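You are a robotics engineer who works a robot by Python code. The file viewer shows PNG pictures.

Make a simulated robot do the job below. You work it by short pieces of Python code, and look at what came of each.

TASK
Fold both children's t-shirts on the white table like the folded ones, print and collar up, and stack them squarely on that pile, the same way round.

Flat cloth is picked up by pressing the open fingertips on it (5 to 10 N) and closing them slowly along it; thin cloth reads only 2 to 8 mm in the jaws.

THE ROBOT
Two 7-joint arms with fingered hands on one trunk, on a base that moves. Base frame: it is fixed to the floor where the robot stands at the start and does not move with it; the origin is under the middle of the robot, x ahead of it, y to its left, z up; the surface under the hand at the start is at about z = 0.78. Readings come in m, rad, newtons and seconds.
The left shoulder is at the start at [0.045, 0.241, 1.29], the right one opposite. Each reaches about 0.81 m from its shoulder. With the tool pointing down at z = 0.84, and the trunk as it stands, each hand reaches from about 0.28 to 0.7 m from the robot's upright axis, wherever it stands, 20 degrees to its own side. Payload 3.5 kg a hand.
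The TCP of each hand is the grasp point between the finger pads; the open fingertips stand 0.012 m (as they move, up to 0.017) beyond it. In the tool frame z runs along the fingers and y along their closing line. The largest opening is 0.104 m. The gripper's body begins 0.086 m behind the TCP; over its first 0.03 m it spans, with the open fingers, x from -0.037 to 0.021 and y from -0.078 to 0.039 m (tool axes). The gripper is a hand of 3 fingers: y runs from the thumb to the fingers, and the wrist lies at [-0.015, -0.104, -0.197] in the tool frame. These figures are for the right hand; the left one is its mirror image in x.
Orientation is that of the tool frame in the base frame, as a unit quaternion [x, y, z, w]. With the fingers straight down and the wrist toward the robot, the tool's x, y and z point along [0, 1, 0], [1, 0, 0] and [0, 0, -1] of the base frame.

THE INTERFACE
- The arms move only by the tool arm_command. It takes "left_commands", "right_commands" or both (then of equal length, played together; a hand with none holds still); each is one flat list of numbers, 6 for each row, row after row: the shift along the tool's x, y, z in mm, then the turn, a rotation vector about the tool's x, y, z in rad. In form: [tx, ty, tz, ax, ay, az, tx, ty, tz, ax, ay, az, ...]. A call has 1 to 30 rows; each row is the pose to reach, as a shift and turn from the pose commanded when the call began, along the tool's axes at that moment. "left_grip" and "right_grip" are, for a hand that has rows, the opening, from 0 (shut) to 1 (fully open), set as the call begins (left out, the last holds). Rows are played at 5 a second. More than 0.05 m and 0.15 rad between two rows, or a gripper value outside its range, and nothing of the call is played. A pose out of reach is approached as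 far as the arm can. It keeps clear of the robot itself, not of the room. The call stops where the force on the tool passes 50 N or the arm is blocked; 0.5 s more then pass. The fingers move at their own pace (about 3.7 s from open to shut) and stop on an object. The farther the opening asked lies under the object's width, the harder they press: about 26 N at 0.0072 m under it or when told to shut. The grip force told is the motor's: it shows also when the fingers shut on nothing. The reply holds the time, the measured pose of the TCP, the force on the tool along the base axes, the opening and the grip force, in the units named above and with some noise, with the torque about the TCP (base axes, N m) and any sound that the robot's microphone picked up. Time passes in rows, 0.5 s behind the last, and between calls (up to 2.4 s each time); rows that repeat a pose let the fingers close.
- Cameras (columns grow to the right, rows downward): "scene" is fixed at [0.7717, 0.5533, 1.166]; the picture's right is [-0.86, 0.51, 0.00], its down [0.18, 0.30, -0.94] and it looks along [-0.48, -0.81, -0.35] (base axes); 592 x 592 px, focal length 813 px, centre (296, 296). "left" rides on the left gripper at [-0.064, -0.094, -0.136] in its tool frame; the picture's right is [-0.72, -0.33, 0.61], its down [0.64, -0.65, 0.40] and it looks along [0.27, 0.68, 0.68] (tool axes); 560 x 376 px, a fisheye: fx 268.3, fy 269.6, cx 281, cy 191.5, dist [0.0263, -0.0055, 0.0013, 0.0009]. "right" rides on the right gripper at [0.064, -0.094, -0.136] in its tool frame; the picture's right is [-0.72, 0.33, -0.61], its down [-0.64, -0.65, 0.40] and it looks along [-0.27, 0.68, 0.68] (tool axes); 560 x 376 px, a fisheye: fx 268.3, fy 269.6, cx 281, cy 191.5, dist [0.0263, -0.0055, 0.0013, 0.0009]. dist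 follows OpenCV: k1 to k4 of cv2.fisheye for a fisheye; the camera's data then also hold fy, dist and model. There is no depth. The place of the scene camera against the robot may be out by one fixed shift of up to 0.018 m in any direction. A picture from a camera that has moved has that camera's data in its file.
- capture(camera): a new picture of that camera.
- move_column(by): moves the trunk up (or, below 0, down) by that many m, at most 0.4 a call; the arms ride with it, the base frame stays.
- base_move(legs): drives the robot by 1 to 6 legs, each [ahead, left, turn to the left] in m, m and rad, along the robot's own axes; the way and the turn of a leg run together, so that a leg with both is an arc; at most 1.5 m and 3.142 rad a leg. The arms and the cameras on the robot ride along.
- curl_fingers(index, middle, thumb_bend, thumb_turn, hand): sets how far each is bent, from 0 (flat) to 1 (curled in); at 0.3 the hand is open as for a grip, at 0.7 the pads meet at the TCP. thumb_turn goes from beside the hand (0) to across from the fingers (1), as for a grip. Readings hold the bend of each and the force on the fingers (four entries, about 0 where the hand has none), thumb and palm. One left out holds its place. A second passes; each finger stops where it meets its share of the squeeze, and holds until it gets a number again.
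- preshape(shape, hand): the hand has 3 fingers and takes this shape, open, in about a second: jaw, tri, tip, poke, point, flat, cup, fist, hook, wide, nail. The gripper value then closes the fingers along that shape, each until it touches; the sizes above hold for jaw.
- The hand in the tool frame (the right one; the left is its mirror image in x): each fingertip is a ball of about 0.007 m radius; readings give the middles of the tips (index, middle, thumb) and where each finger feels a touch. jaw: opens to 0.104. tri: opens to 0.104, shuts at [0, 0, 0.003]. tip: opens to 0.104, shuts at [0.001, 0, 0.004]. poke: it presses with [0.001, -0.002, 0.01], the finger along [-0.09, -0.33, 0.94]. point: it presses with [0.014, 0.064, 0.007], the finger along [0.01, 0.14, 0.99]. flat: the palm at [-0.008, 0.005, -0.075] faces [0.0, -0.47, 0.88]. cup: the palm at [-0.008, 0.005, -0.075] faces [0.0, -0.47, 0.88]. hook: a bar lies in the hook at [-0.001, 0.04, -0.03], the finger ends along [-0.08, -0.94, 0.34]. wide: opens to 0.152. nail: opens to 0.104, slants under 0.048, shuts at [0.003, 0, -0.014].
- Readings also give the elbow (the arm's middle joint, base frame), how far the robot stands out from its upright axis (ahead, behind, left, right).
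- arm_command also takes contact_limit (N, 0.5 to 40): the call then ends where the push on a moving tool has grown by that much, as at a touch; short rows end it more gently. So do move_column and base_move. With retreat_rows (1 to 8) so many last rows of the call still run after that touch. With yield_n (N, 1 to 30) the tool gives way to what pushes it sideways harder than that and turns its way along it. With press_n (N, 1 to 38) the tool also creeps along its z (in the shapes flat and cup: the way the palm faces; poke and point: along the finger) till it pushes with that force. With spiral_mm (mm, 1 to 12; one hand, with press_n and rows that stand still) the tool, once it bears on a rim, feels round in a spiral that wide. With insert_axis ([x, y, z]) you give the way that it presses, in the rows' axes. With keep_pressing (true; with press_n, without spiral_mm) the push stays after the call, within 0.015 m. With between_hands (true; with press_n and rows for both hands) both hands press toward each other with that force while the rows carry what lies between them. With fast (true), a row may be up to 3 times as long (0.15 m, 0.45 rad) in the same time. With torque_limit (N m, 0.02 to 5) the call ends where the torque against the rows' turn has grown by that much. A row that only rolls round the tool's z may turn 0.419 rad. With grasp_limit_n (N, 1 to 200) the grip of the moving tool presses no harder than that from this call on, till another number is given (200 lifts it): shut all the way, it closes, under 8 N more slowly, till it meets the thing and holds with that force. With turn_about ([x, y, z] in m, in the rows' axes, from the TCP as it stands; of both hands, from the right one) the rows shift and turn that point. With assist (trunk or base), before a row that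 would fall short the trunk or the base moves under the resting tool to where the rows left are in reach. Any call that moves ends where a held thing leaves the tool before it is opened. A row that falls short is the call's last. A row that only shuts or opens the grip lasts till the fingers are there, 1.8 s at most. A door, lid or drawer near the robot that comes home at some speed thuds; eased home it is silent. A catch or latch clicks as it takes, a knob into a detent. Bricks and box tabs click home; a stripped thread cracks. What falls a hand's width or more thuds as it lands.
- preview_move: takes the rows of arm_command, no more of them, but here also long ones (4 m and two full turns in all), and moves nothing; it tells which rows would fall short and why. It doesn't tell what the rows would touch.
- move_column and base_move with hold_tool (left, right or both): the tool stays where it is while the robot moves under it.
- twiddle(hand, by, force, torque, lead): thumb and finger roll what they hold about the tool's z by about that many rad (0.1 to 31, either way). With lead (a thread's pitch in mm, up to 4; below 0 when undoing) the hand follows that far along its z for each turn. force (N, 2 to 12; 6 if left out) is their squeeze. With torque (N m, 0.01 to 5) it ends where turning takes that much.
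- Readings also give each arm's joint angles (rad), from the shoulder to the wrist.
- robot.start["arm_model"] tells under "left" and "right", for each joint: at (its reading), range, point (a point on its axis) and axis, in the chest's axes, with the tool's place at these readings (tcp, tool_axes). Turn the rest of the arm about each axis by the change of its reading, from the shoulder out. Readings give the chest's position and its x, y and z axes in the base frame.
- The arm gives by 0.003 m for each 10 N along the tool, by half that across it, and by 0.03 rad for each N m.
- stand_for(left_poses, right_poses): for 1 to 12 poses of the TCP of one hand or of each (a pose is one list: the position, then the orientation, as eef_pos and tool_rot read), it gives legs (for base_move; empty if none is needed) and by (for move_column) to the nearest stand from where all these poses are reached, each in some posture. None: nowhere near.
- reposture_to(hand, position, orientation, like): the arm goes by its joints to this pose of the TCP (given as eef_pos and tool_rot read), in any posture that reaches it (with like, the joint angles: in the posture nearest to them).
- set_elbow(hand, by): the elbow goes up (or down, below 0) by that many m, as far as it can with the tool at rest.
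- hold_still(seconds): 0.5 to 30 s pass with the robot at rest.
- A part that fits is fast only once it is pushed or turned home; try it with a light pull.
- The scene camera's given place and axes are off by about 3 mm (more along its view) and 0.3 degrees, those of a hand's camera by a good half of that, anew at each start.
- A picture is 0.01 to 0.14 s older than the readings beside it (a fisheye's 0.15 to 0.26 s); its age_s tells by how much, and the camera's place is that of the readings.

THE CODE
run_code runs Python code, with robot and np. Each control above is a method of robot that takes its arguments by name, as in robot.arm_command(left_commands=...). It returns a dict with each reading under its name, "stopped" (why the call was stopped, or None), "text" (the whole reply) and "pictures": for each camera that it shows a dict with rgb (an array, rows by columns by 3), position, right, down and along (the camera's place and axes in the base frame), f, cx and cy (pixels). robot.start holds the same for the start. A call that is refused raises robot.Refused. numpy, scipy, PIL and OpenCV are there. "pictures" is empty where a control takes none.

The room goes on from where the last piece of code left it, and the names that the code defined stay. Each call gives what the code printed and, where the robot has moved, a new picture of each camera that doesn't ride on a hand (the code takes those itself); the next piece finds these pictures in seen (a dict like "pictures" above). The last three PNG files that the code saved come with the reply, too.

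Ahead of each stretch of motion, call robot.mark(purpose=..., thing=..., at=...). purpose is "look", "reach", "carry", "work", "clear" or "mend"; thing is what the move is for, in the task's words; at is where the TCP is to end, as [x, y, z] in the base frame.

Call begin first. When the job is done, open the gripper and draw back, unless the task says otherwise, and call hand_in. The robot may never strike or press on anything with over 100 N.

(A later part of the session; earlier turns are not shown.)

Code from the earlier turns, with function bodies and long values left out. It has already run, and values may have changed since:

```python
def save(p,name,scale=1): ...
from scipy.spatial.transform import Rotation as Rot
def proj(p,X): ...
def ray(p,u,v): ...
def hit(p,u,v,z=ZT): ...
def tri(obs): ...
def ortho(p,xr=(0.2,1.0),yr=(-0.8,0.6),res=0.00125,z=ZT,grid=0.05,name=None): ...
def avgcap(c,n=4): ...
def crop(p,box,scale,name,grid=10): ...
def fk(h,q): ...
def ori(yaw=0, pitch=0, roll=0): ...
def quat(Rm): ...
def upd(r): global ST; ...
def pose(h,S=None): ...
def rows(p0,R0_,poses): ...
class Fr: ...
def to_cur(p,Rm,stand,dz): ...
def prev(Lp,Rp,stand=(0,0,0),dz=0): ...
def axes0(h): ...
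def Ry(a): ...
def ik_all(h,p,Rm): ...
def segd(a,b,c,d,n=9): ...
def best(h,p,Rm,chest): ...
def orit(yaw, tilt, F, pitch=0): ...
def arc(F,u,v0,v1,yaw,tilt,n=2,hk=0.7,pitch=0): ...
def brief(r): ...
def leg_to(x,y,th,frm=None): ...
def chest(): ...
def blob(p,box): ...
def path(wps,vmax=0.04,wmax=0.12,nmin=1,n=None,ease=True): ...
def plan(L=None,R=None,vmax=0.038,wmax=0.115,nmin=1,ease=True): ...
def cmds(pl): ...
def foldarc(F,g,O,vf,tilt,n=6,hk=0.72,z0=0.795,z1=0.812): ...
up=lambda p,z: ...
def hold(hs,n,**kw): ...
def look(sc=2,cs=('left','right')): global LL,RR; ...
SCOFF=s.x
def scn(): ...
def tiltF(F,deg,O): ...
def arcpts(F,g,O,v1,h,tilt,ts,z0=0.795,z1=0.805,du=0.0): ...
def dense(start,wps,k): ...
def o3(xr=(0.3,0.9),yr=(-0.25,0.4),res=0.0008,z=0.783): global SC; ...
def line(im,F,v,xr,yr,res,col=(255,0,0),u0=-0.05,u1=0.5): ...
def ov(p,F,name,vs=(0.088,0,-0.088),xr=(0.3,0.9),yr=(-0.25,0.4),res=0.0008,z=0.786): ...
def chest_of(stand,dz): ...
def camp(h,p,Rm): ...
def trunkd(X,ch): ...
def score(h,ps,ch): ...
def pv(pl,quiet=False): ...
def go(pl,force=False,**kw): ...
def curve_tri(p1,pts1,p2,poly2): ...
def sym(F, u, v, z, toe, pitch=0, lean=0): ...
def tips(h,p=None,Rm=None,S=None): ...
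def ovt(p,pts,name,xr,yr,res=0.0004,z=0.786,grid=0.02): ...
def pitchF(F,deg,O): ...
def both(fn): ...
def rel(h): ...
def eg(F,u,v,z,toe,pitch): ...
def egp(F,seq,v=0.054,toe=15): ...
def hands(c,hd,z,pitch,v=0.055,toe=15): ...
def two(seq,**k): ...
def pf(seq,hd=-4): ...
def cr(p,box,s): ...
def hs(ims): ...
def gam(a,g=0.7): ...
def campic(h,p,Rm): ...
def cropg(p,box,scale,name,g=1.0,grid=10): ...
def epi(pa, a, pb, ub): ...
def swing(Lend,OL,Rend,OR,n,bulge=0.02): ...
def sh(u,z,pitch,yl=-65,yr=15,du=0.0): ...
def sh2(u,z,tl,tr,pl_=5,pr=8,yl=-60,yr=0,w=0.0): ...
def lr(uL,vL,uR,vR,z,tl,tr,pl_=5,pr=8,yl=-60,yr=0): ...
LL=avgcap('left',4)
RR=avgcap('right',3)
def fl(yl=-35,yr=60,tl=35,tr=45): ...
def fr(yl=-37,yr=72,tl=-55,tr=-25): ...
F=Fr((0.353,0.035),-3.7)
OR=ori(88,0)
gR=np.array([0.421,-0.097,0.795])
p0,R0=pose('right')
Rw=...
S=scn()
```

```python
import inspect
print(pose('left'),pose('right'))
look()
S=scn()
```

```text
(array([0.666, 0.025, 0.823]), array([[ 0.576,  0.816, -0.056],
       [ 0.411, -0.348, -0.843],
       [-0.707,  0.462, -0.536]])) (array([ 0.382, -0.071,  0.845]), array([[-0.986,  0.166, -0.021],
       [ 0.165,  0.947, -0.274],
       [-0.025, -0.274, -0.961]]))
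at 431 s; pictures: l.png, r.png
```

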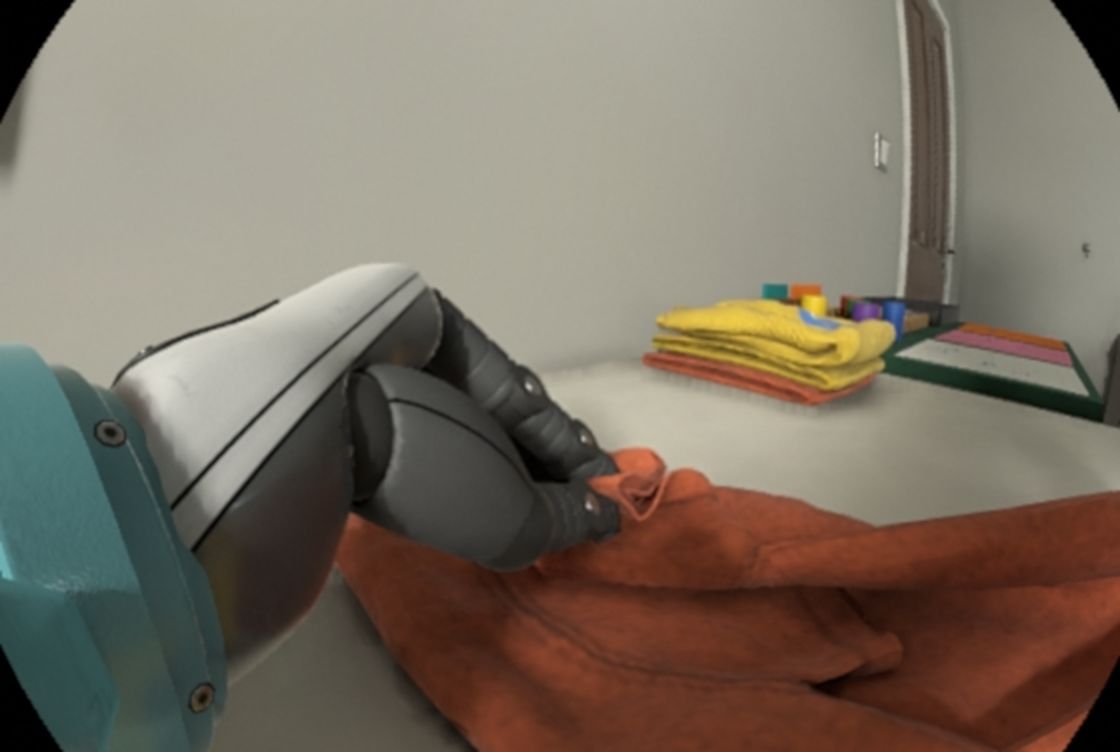

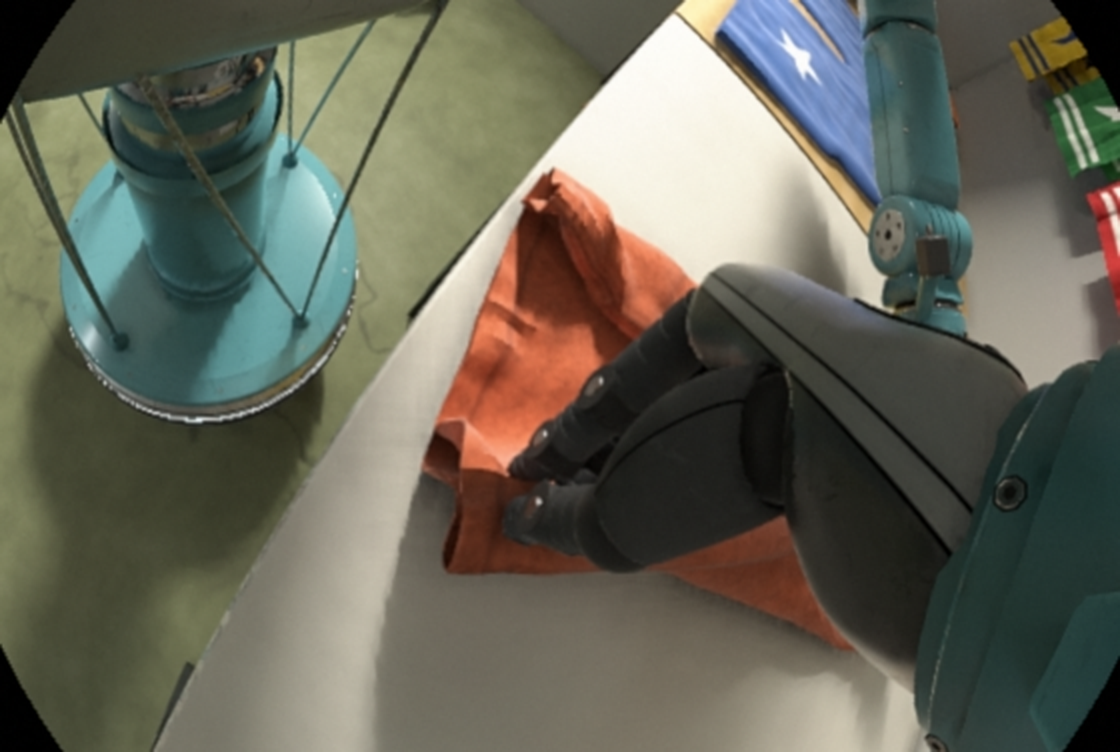

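```python
S=scn(); save(S,'s.png',2)
ov(S,F,'o1.png',xr=(0.28,0.9),yr=(-0.25,0.3),res=0.0007)
ov(RR,F,'o2.png',xr=(0.28,0.62),yr=(-0.2,0.2),res=0.0005)
print(F.o if hasattr(F,'o') else vars(F))
```

```text
[0.353 0.035]
at 431 s; pictures: s.png, o1.png, o2.png
```

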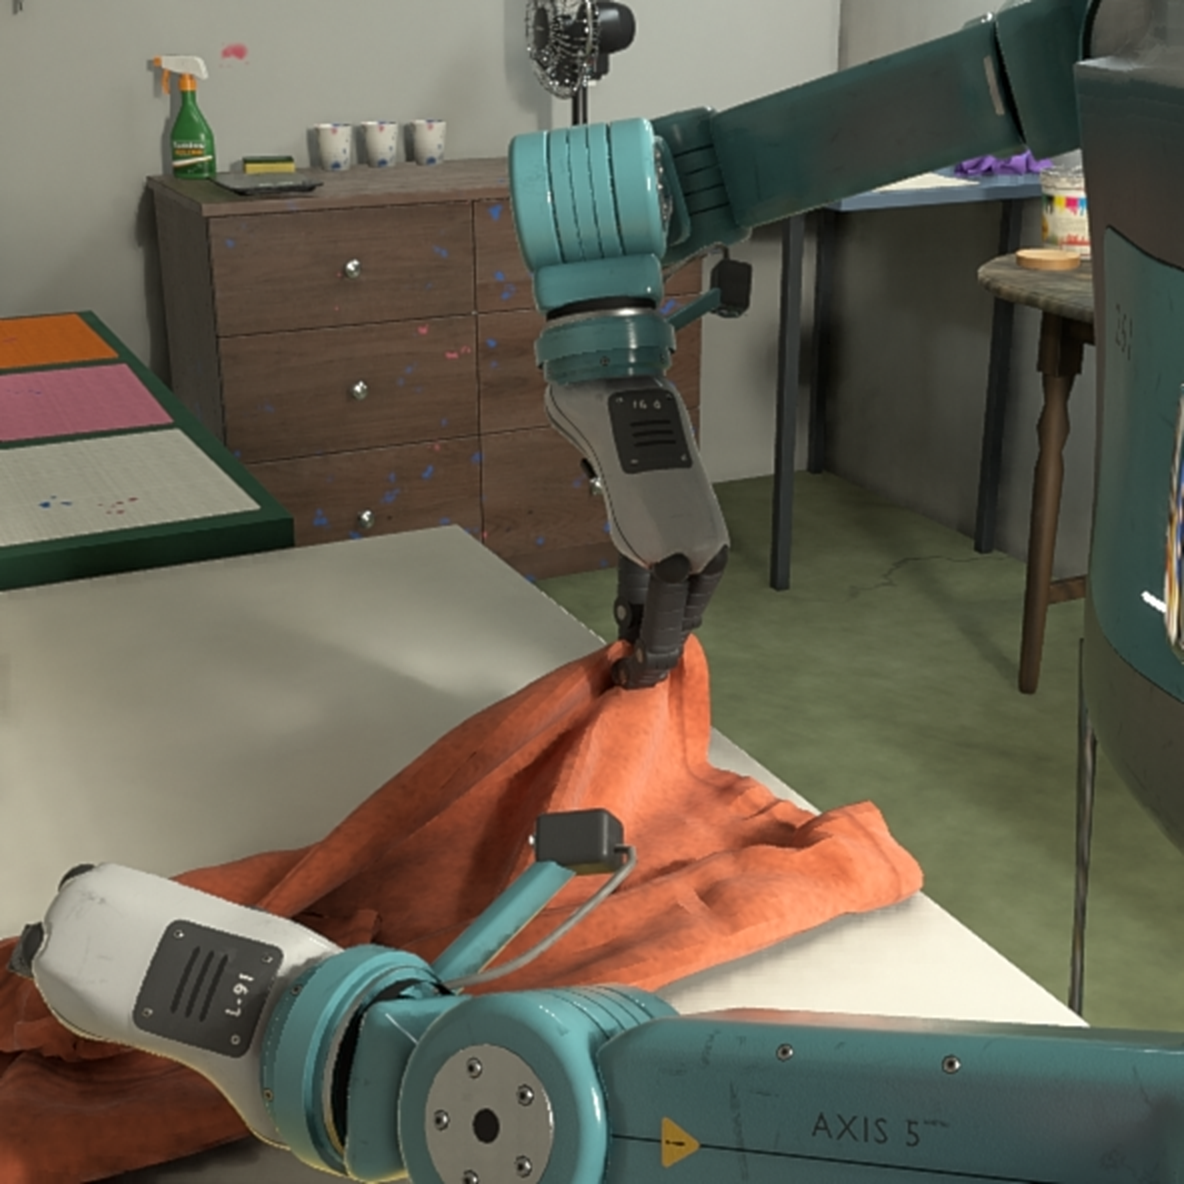

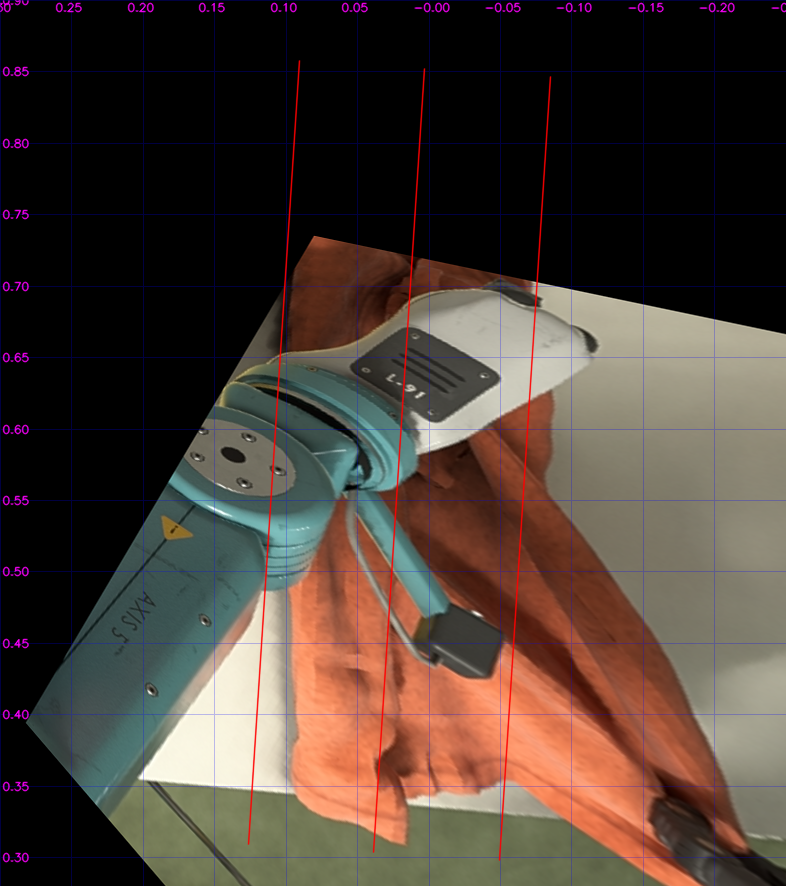

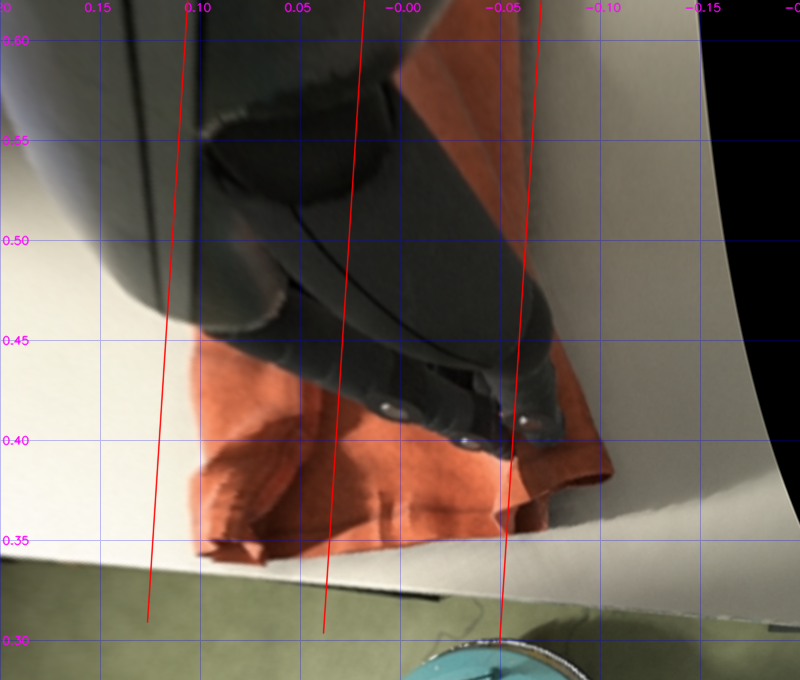

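```python
RR=avgcap('right',6); S=avgcap('scene',4); S['position']=S['position']+SCOFF
cropg(RR,(195,70,375,320),5,'r.png',g=0.8)
cropg(S,(270,300,480,500),5,'s.png',g=0.9)
print(tips('right'))
```

```text
[[ 0.376 -0.067  0.84 ]
 [ 0.392 -0.071  0.841]
 [ 0.38  -0.081  0.843]]
at 431 s; pictures: r.png, s.png
```

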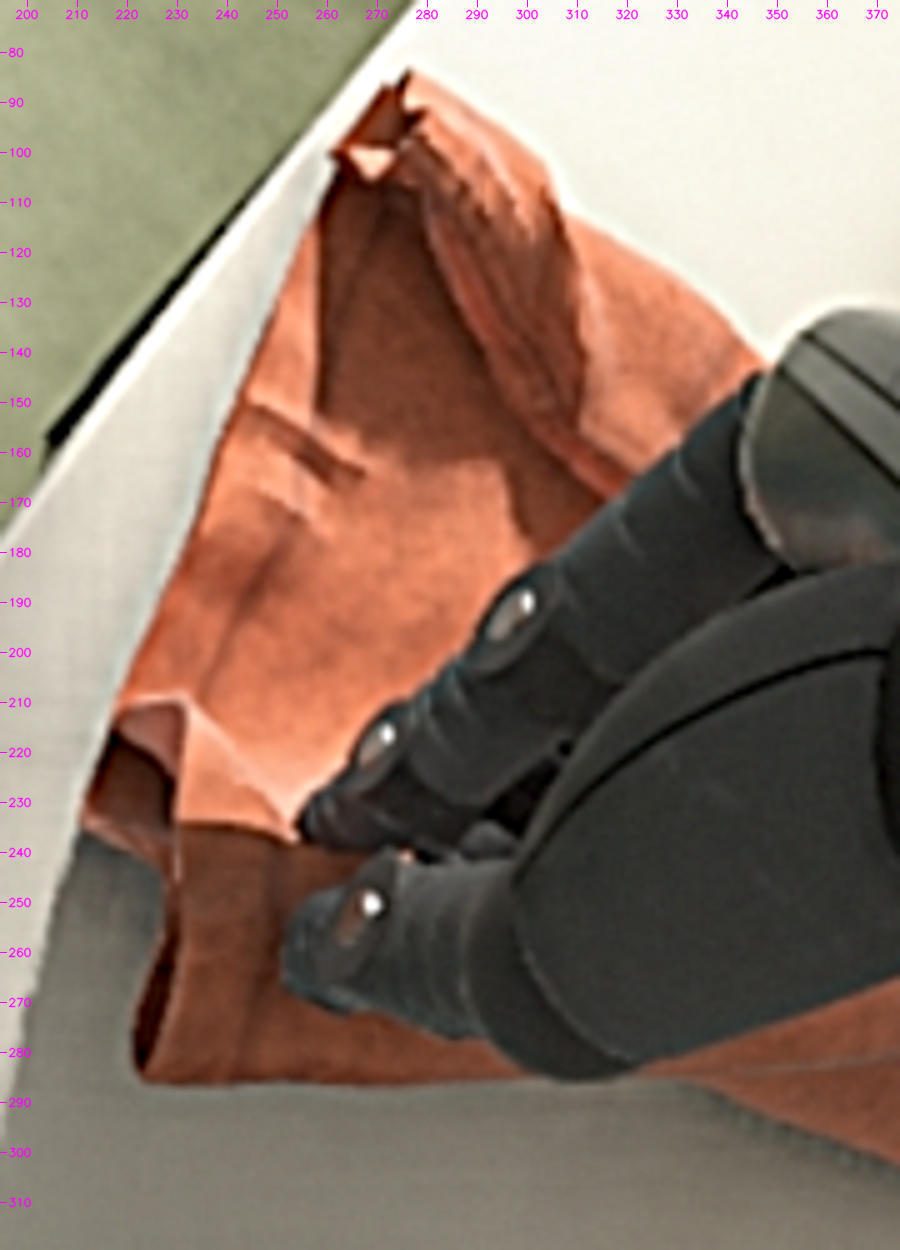

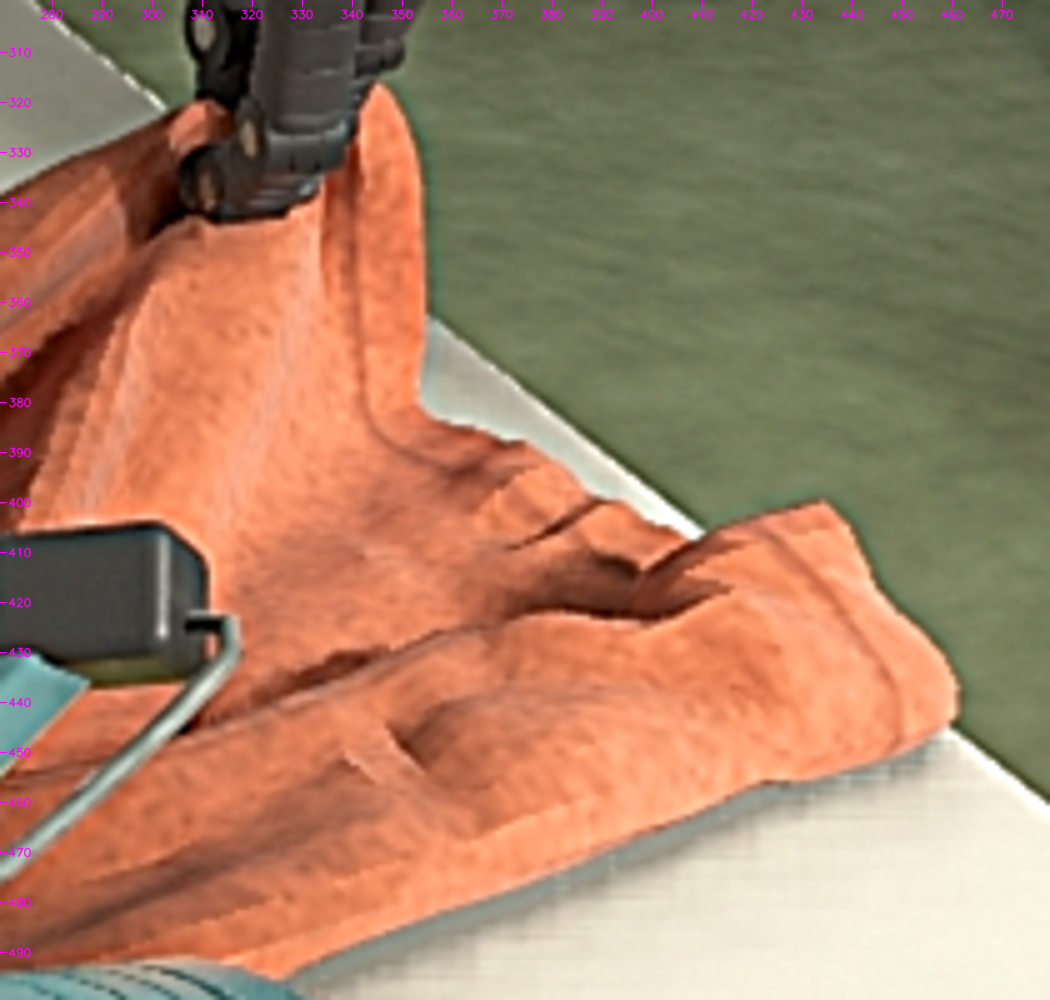

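```python
print(tri([(S,434,400),(RR,262,100)]))
print(tri([(S,461,441),(RR,277,85)]))
print(tri([(S,345,316),(RR,230,234)]))
print(tri([(S,345,316),(RR,230,245)]))
print(tri([(S,353,381),(RR,218,211)]))
print(tri([(S,391,400),(RR,244,150)]))
print(hit(RR,223,285,0.84),hit(RR,223,285,0.82),hit(RR,211,234,0.785),hit(RR,218,211,0.785),hit(S,353,381,0.79))
```

```text
(array([0.336, 0.049, 0.808]), [np.float64(0.0015734501645889459), np.float64(0.0015734501645890593)])
(array([0.344, 0.095, 0.791]), [np.float64(0.000626297607945162), np.float64(0.0006262976079450923)])
(array([ 0.351, -0.08 ,  0.85 ]), [np.float64(0.0002730429376629304), np.float64(0.000273042937662941)])
(array([ 0.352, -0.084,  0.849]), [np.float64(0.00259206284144316), np.float64(0.002592062841443002)])
(array([ 0.354, -0.055,  0.787]), [np.float64(0.0021652941248818582), np.float64(0.002165294124881829)])
(array([0.349, 0.004, 0.791]), [np.float64(0.0028623537331356206), np.float64(0.002862353733135613)])
[ 0.364 -0.108  0.84 ] [ 0.371 -0.107  0.82 ] [ 0.356 -0.073  0.785] [ 0.353 -0.053  0.785] [ 0.359 -0.052  0.79 ]
at 431 s; pictures: none, as the robot has not moved
```

```python
F=Fr((0.347,0.010),0.0)
OR=ori(80,0)
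F0=Fr((0.353,0.035),-3.7)
tgt=np.array([0.385,-0.038,0.816])
robot.mark(purpose='work',thing='orange t-shirt: fold the right side in',at=tgt.tolist())
pl=plan(R=[(np.array([0.383,-0.052,0.840]),tiltF(F0,-34,OR)),(tgt,tiltF(F0,-52,OR))],vmax=0.02,wmax=0.1)
print(len(pl['right']))
for p,Rm in pl['right'][-1:]: print(score('right',[(p,Rm)],chest()))
r=go(pl)
look(cs=('right',)); S=scn(); cropg(S,(230,280,480,500),4,'s.png',g=0.9)
```

```text
8
0.2616036352980267
t 432.8 stopped: None
  L [0.666 0.025 0.823] F [1.6, 0.1, -1.1] w 0.0 g 26.3 ff [0.0, 0.1, 0.1, 0.0, 0.0, 0.1] q [ 0.59  0.96 -0.82  1.63  0.49  0.13  1.25] el [0.447, 0.45, 0.959]
  R [ 0.385 -0.038  0.816] F [1.6, -0.6, -0.5] w 0.0 g 25.9 ff [0.1, 0.0, 0.1, 0.0, 0.0, 0.0] q [ 1.49 -0.13 -1.68  1.64  1.16 -1.76 -0.17] el [0.284, -0.204, 1.043]
  base [0.0559, 0.1304, -0.532] chest [0.1108, 0.0975, 1.132] [0.8451, -0.4981, -0.1943]
at 433 s; pictures: scene, r.png, s.png
```

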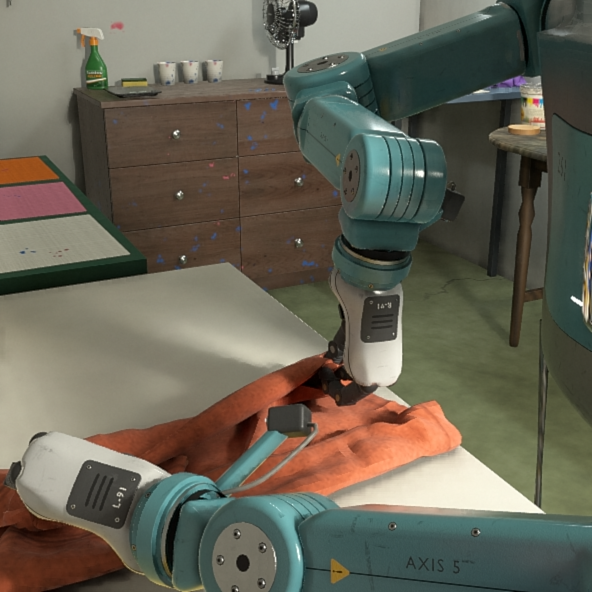

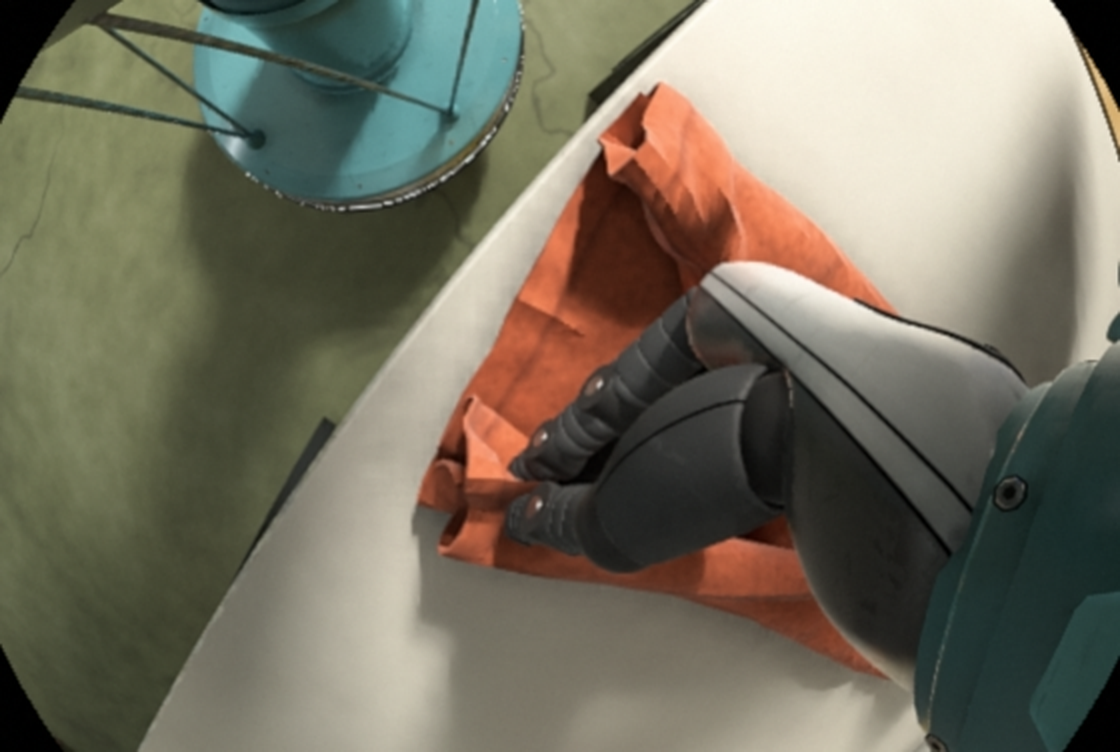

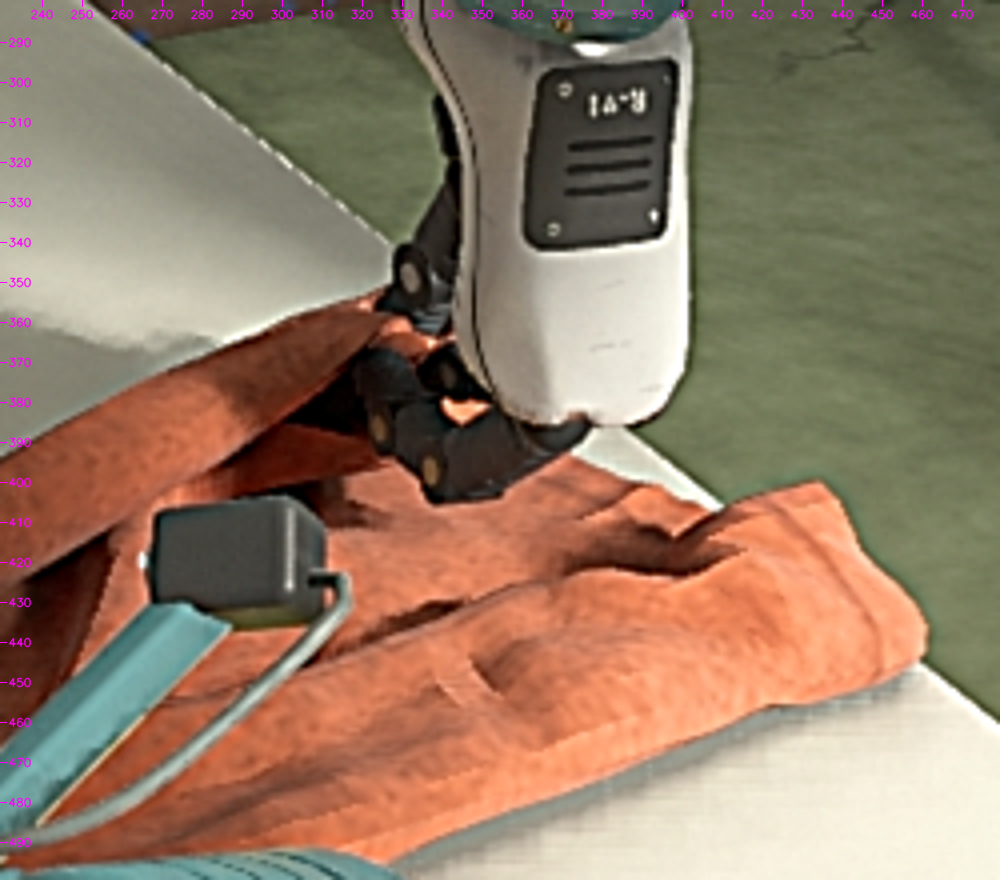

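```python
print(hit(RR,209,252,0.79),hit(RR,220,277,0.825),hit(RR,220,277,0.81))
for u,v in [(300,291),(345,299),(400,322),(440,338)]: print(hit(RR,u,v,0.79),hit(RR,u,v,0.81))
ov(RR,F,'o2.png',xr=(0.28,0.62),yr=(-0.2,0.2),res=0.0005,z=0.79)
cropg(RR,(195,170,345,320),6,'r.png',g=0.8)
```

```text
[ 0.36  -0.079  0.79 ] [ 0.366 -0.072  0.825] [ 0.371 -0.082  0.81 ]
[ 0.446 -0.074  0.79 ] [ 0.431 -0.063  0.81 ]
[ 0.494 -0.063  0.79 ] [ 0.473 -0.053  0.81 ]
[ 0.592 -0.062  0.79 ] [ 0.56  -0.053  0.81 ]
[ 0.709 -0.062  0.79 ] [ 0.665 -0.053  0.81 ]
at 433 s; pictures: o2.png, r.png
```

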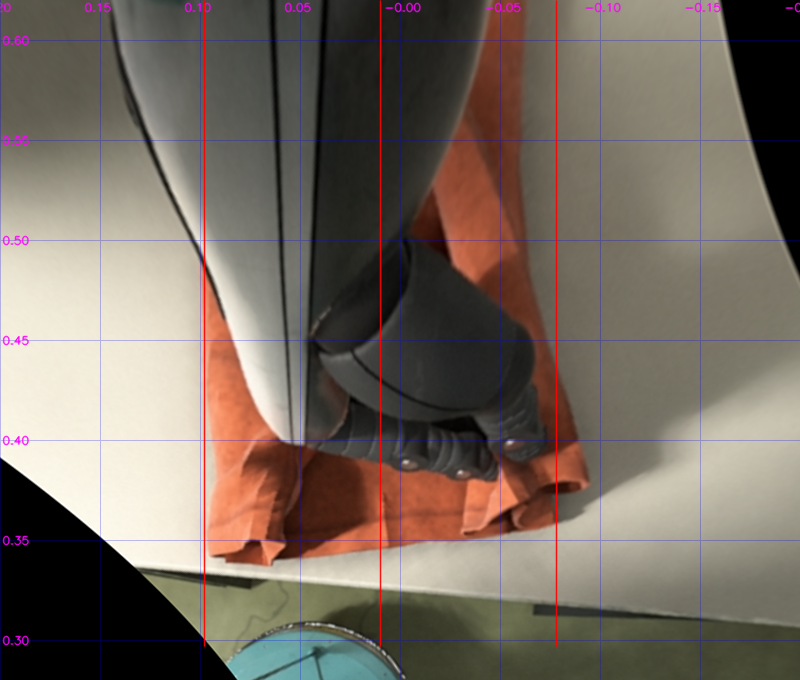

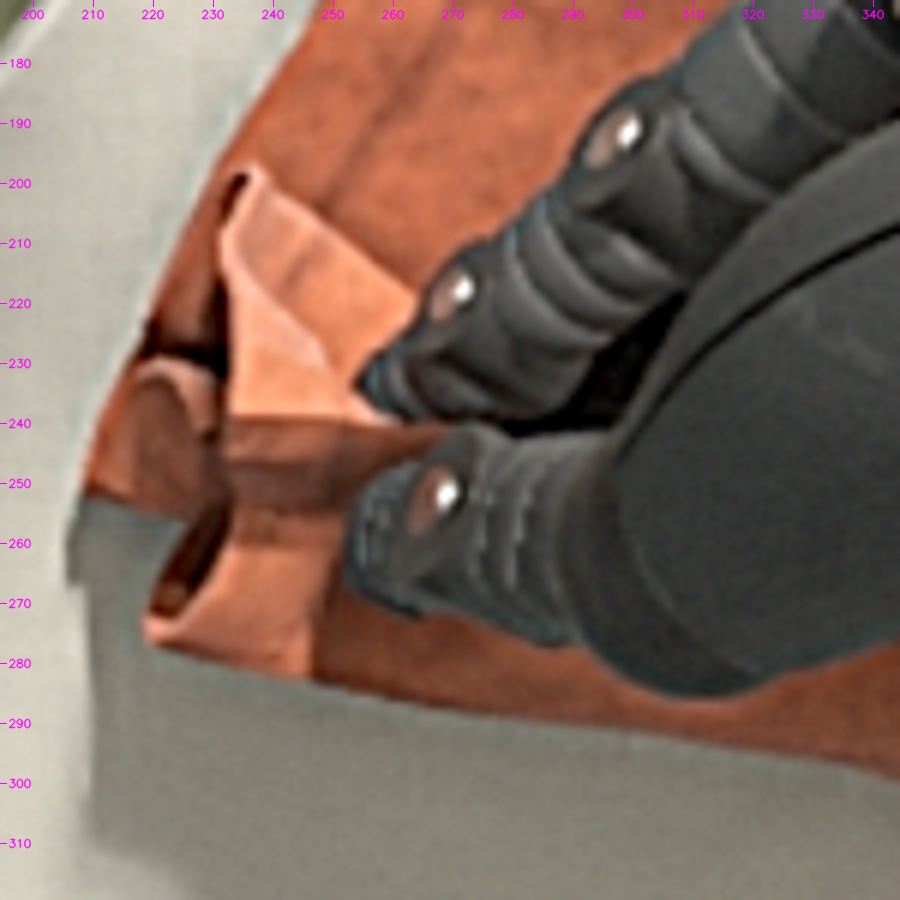

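```python
pR,RRm=pose('right'); pL,RLm=pose('left')
robot.mark(purpose='clear',thing='orange t-shirt: let go of the hem corner',at=[0.40,-0.025,0.865])
rows=[(pR,RRm),(pR+[0,0.002,0.001],tiltF(F0,-50,OR))]+path([(pR+[0,0.002,0.001],tiltF(F0,-50,OR)),(np.array([0.385,-0.022,0.828]),tiltF(F0,-40,OR)),(np.array([0.392,-0.015,0.865]),tiltF(F0,-22,OR))],vmax=0.016,wmax=0.09)
n=len(rows); print(n)
Lr=path([(pL,RLm),(pL+[0,-0.022,-0.004],tiltF(F0,-55,ori(-37,0)))],n=n)
r=go({'left':Lr,'right':rows},right_grip=0.3)
look(); S=scn(); cropg(S,(230,280,480,500),4,'s.png',g=0.9)
```

```text
9
Traceback (most recent call last):
  File "code172", line 6, in <module>
    r=go({'left':Lr,'right':rows},right_grip=0.3)
  File "code38", line 7, in go
    if not force and not pv(pl,True): raise RuntimeError('preview failed, nothing moved')
                         ~~^^^^^^^^^
  File "code38", line 3, in pv
    t=robot.preview_move(**cmds(pl))['text']; ok='fall short' not in t
                           ~~~~^^^^
  File "code11", line 23, in cmds
    def cmds(pl): return {h+'_commands':rows(*pose(h),ps) for h,ps in pl.items()}
                                        ~~~~^^^^^^^^^^^^^
TypeError: 'list' object is not callable
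at 433 s; pictures: none, as the robot has not moved
```

```python
import linecache
Rr=rows
def rows(p0,R0_,poses):
    out=[]
    for p,Rm in poses:
        out+=list(R0_.T@(np.asarray(p)-p0)*1000)+list(Rot.from_matrix(R0_.T@Rm).as_rotvec())
    return [float(x) for x in out]
robot.mark(purpose='clear',thing='orange t-shirt: let go of the hem corner',at=[0.392,-0.015,0.865])
r=go({'left':Lr,'right':Rr},right_grip=0.3)
look(); S=scn(); cropg(S,(230,280,480,500),4,'s.png',g=0.9)
```

```text
t 435.2 stopped: None
  L [0.666 0.004 0.819] F [2.2, -0.1, -1.0] w 0.0 g 25.8 ff [0.0, 0.0, 0.0, 0.1, 0.0, 0.1] q [ 0.64  0.91 -0.85  1.62  0.48  0.05  1.24] el [0.453, 0.435, 0.953]
  R [ 0.392 -0.015  0.865] F [0.1, 0.0, -0.3] w 0.0324 g 0.0 ff [0.0, 0.1, 0.0, 0.0, 0.0, 0.0] q [ 1.43  0.12 -1.37  1.84  1.32 -1.53 -0.29] el [0.249, -0.273, 1.033]
  base [0.0559, 0.1304, -0.532] chest [0.1108, 0.0975, 1.1319] [0.8451, -0.498, -0.1944]
at 435 s; pictures: scene, l.png, r.png, s.png
```

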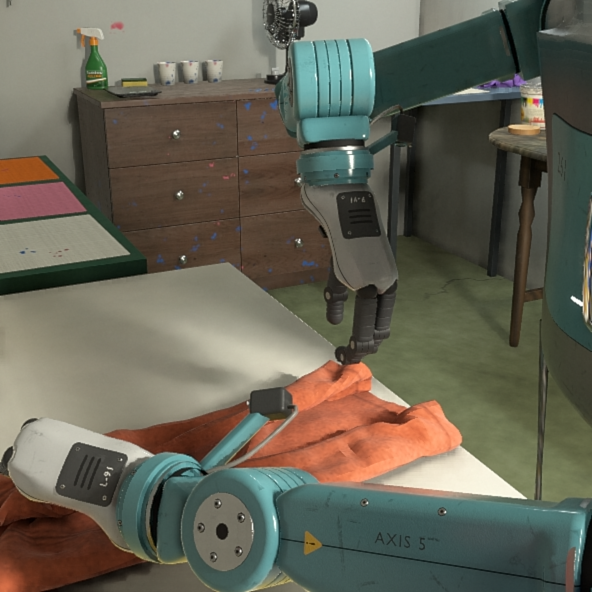

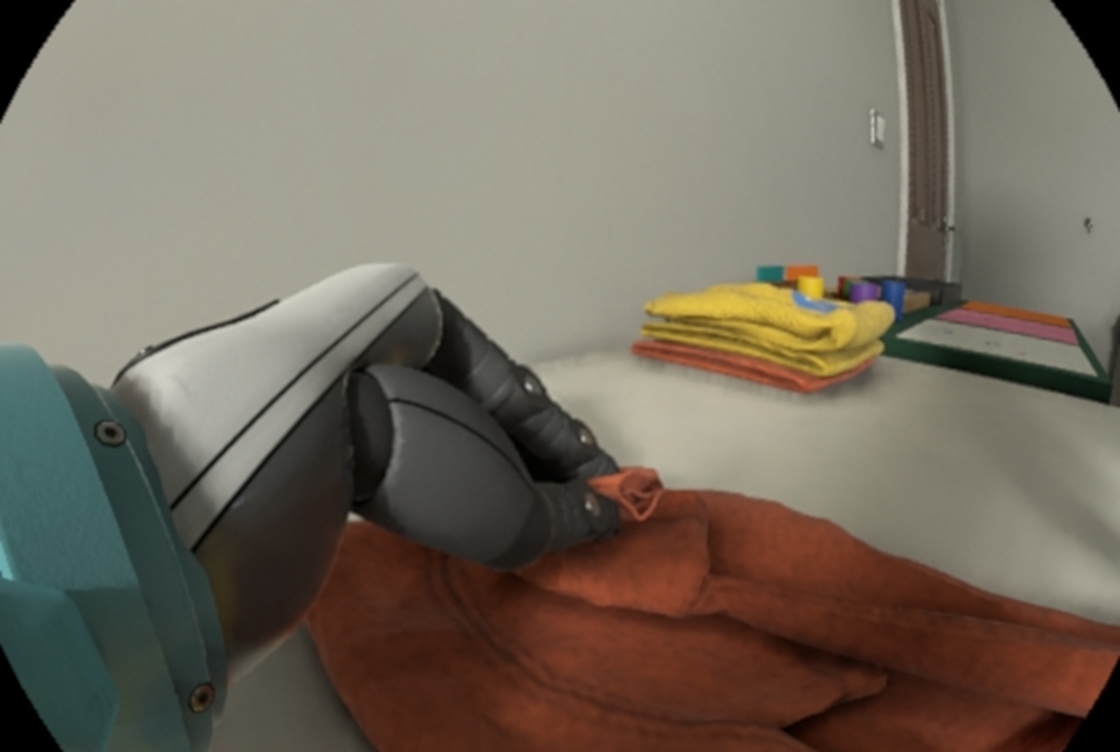

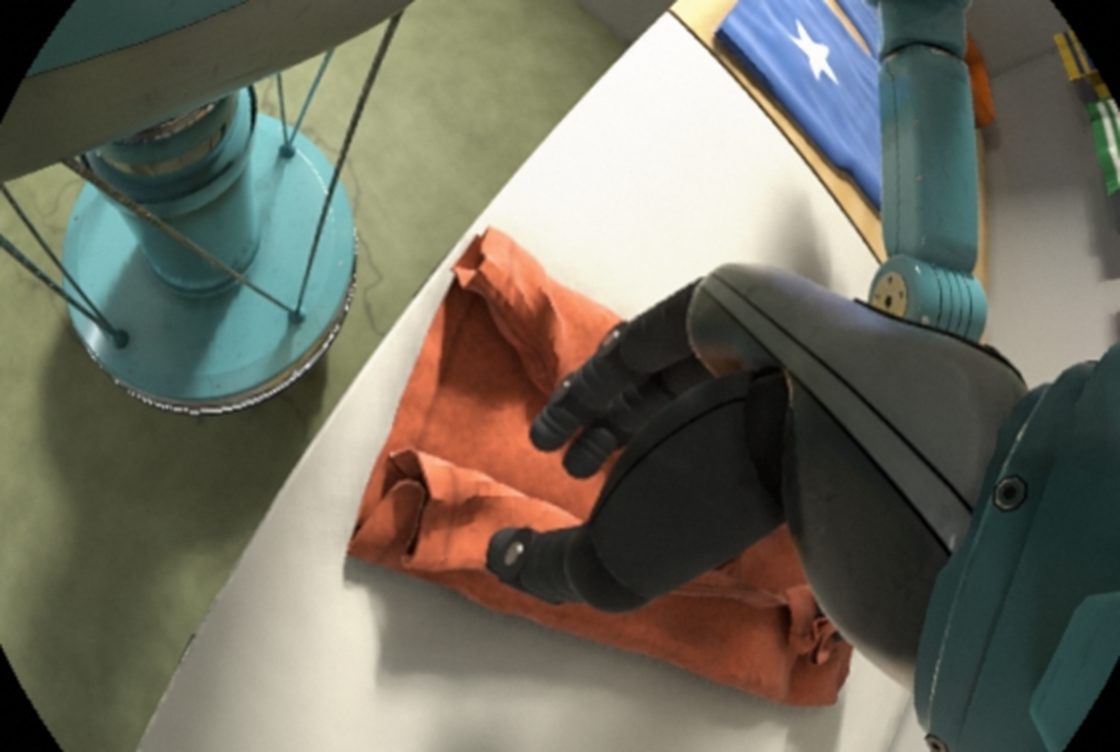

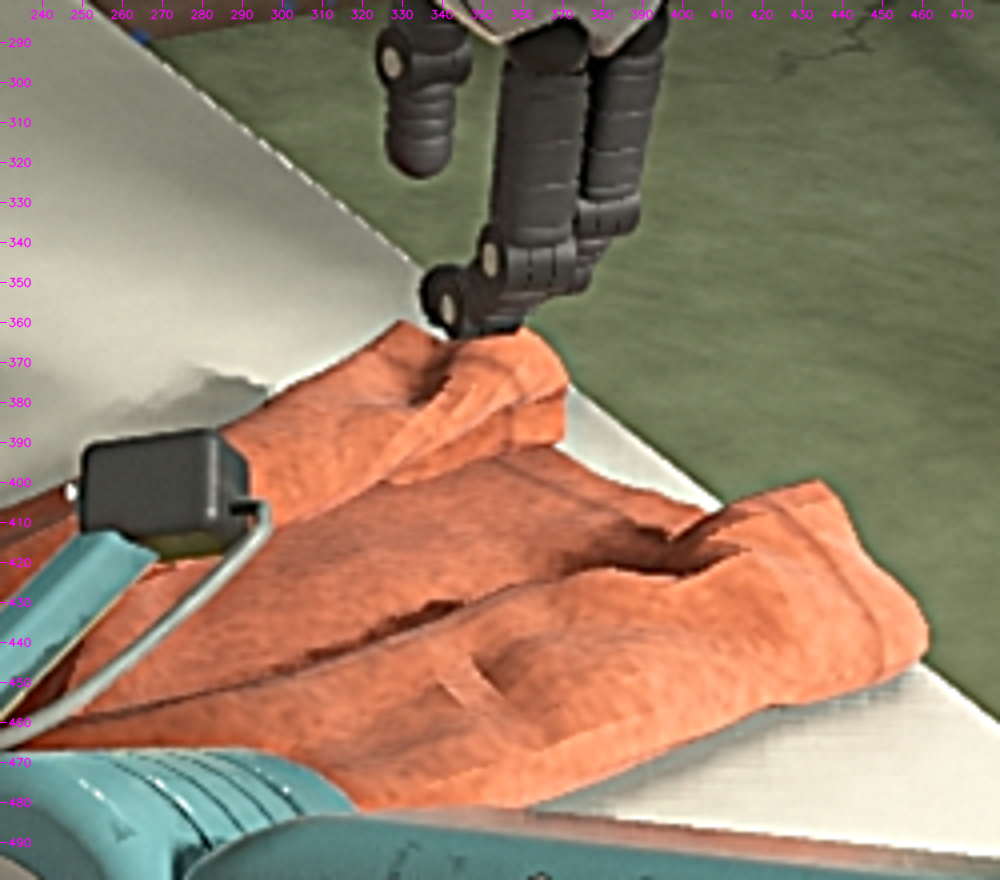

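```python
RR=avgcap('right',6)
ov(RR,F,'o2.png',xr=(0.28,0.80),yr=(-0.2,0.2),res=0.0006,z=0.79)
cropg(RR,(165,200,435,360),4,'r.png',g=0.8)
print(tri([(S,330,360),(RR,204,283)]))
print(tri([(S,362,361),(RR,205,224)]))
print(hit(RR,174,277,0.788))
```

```text
(array([ 0.379, -0.062,  0.814]), [np.float64(0.0017163012161889874), np.float64(0.0017163012161889337)])
(array([ 0.36 , -0.024,  0.823]), [np.float64(0.0067615702534324215), np.float64(0.006761570253432436)])
[ 0.358 -0.07   0.788]
at 435 s; pictures: o2.png, r.png
```

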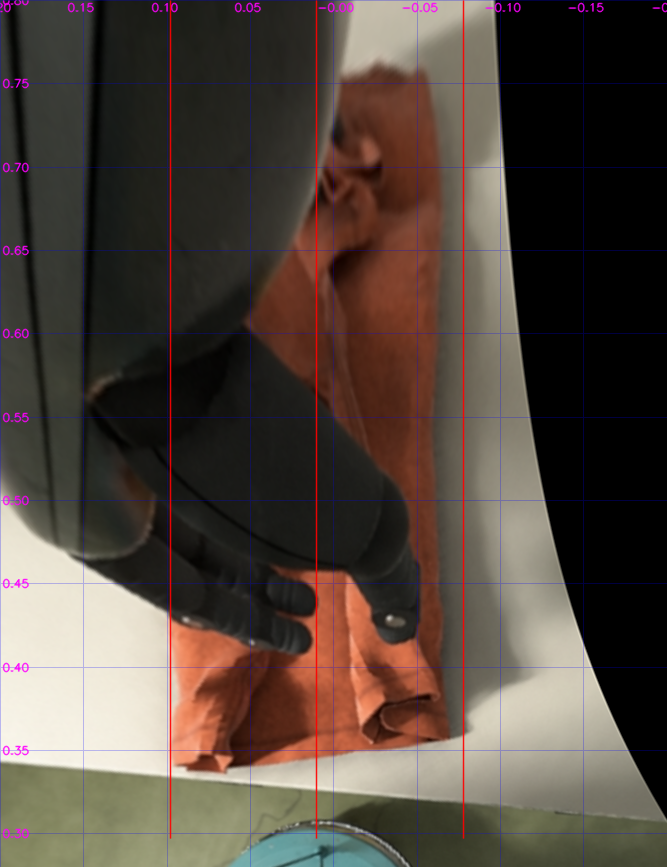

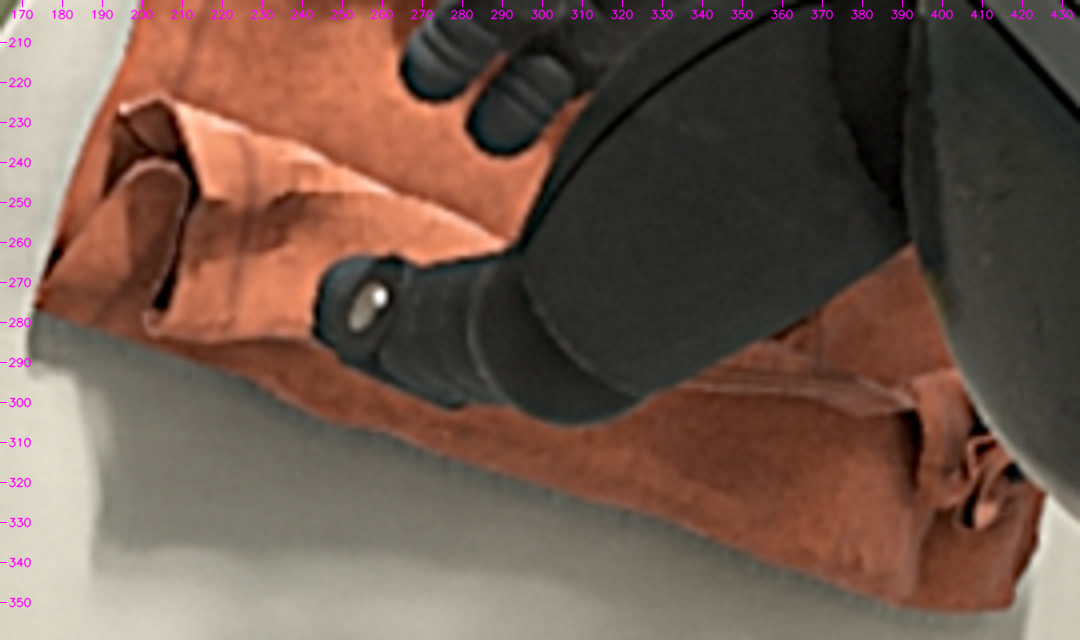

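```python
def viathumb(p,Rm,g): return (np.array(p)-Rm@np.array([0,-(0.008+0.052*g),0.0025]),Rm)
g=0.8; O1=tiltF(F,20,ori(80,0))
w=[viathumb((0.396,-0.086,0.84),tiltF(F,12,ori(80,0)),g),viathumb((0.395,-0.088,0.808),O1,g)]
w2=[viathumb((0.392,-0.04,0.806),O1,g),viathumb((0.386,0.012,0.805),O1,g),viathumb((0.386,0.024,0.812),O1,g),viathumb((0.392,0.026,0.85),O1,g)]
for p,Rm in w+w2: print(p,score('right',[(p,Rm)],chest()))
a=path([pose('right')]+w,vmax=0.03,wmax=0.11); b=path([w[-1]]+w2,vmax=0.016)
print(len(a),len(b)); pv({'right':a+b})
```

```text
[ 0.405 -0.039  0.853] 0.7529305699978517
[ 0.404 -0.043  0.827] 0.7245057390147722
[0.401 0.005 0.825] 0.7837387444888405
[0.395 0.057 0.824] 0.7147115931145134
[0.395 0.069 0.831] 0.6929314526499899
[0.401 0.071 0.869] 0.6839226200110184
8 11
every row is in reach
at 435 s; pictures: scene
```

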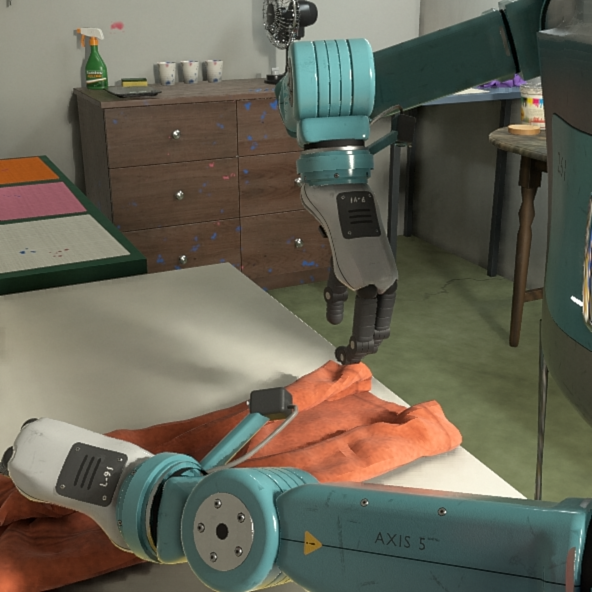

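```python
print(LL['position'])
robot.mark(purpose='work',thing='orange t-shirt: smooth the right flap flat',at=w2[-1][0].tolist())
r=go({'right':a+b[:5]},right_grip=g)
print(tips('right'))
look(cs=('right',)); S=scn(); cropg(S,(230,280,480,500),4,'s.png',g=0.9)
```

```text
[0.56  0.121 0.898]
t 438.1 stopped: None
  L [0.666 0.004 0.819] F [1.6, 0.2, -1.0] w 0.0 g 25.8 ff [0.1, 0.0, 0.0, 0.0, 0.1, 0.0] q [ 0.64  0.91 -0.85  1.62  0.48  0.05  1.24] el [0.453, 0.435, 0.953]
  R [0.398 0.025 0.824] F [-0.5, 0.5, -0.3] w 0.0833 g 0.1 ff [0.0, 0.1, 0.0, 0.0, 0.0, 0.1] q [ 1.01  0.32 -1.15  1.74  1.61 -1.09 -0.83] el [0.163, -0.292, 0.935]
  base [0.0559, 0.1304, -0.532] chest [0.1108, 0.0974, 1.1319] [0.8451, -0.498, -0.1944]
[[ 0.401  0.072  0.837]
 [ 0.418  0.07   0.836]
 [ 0.39  -0.02   0.805]]
at 438 s; pictures: scene, r.png, s.png
```

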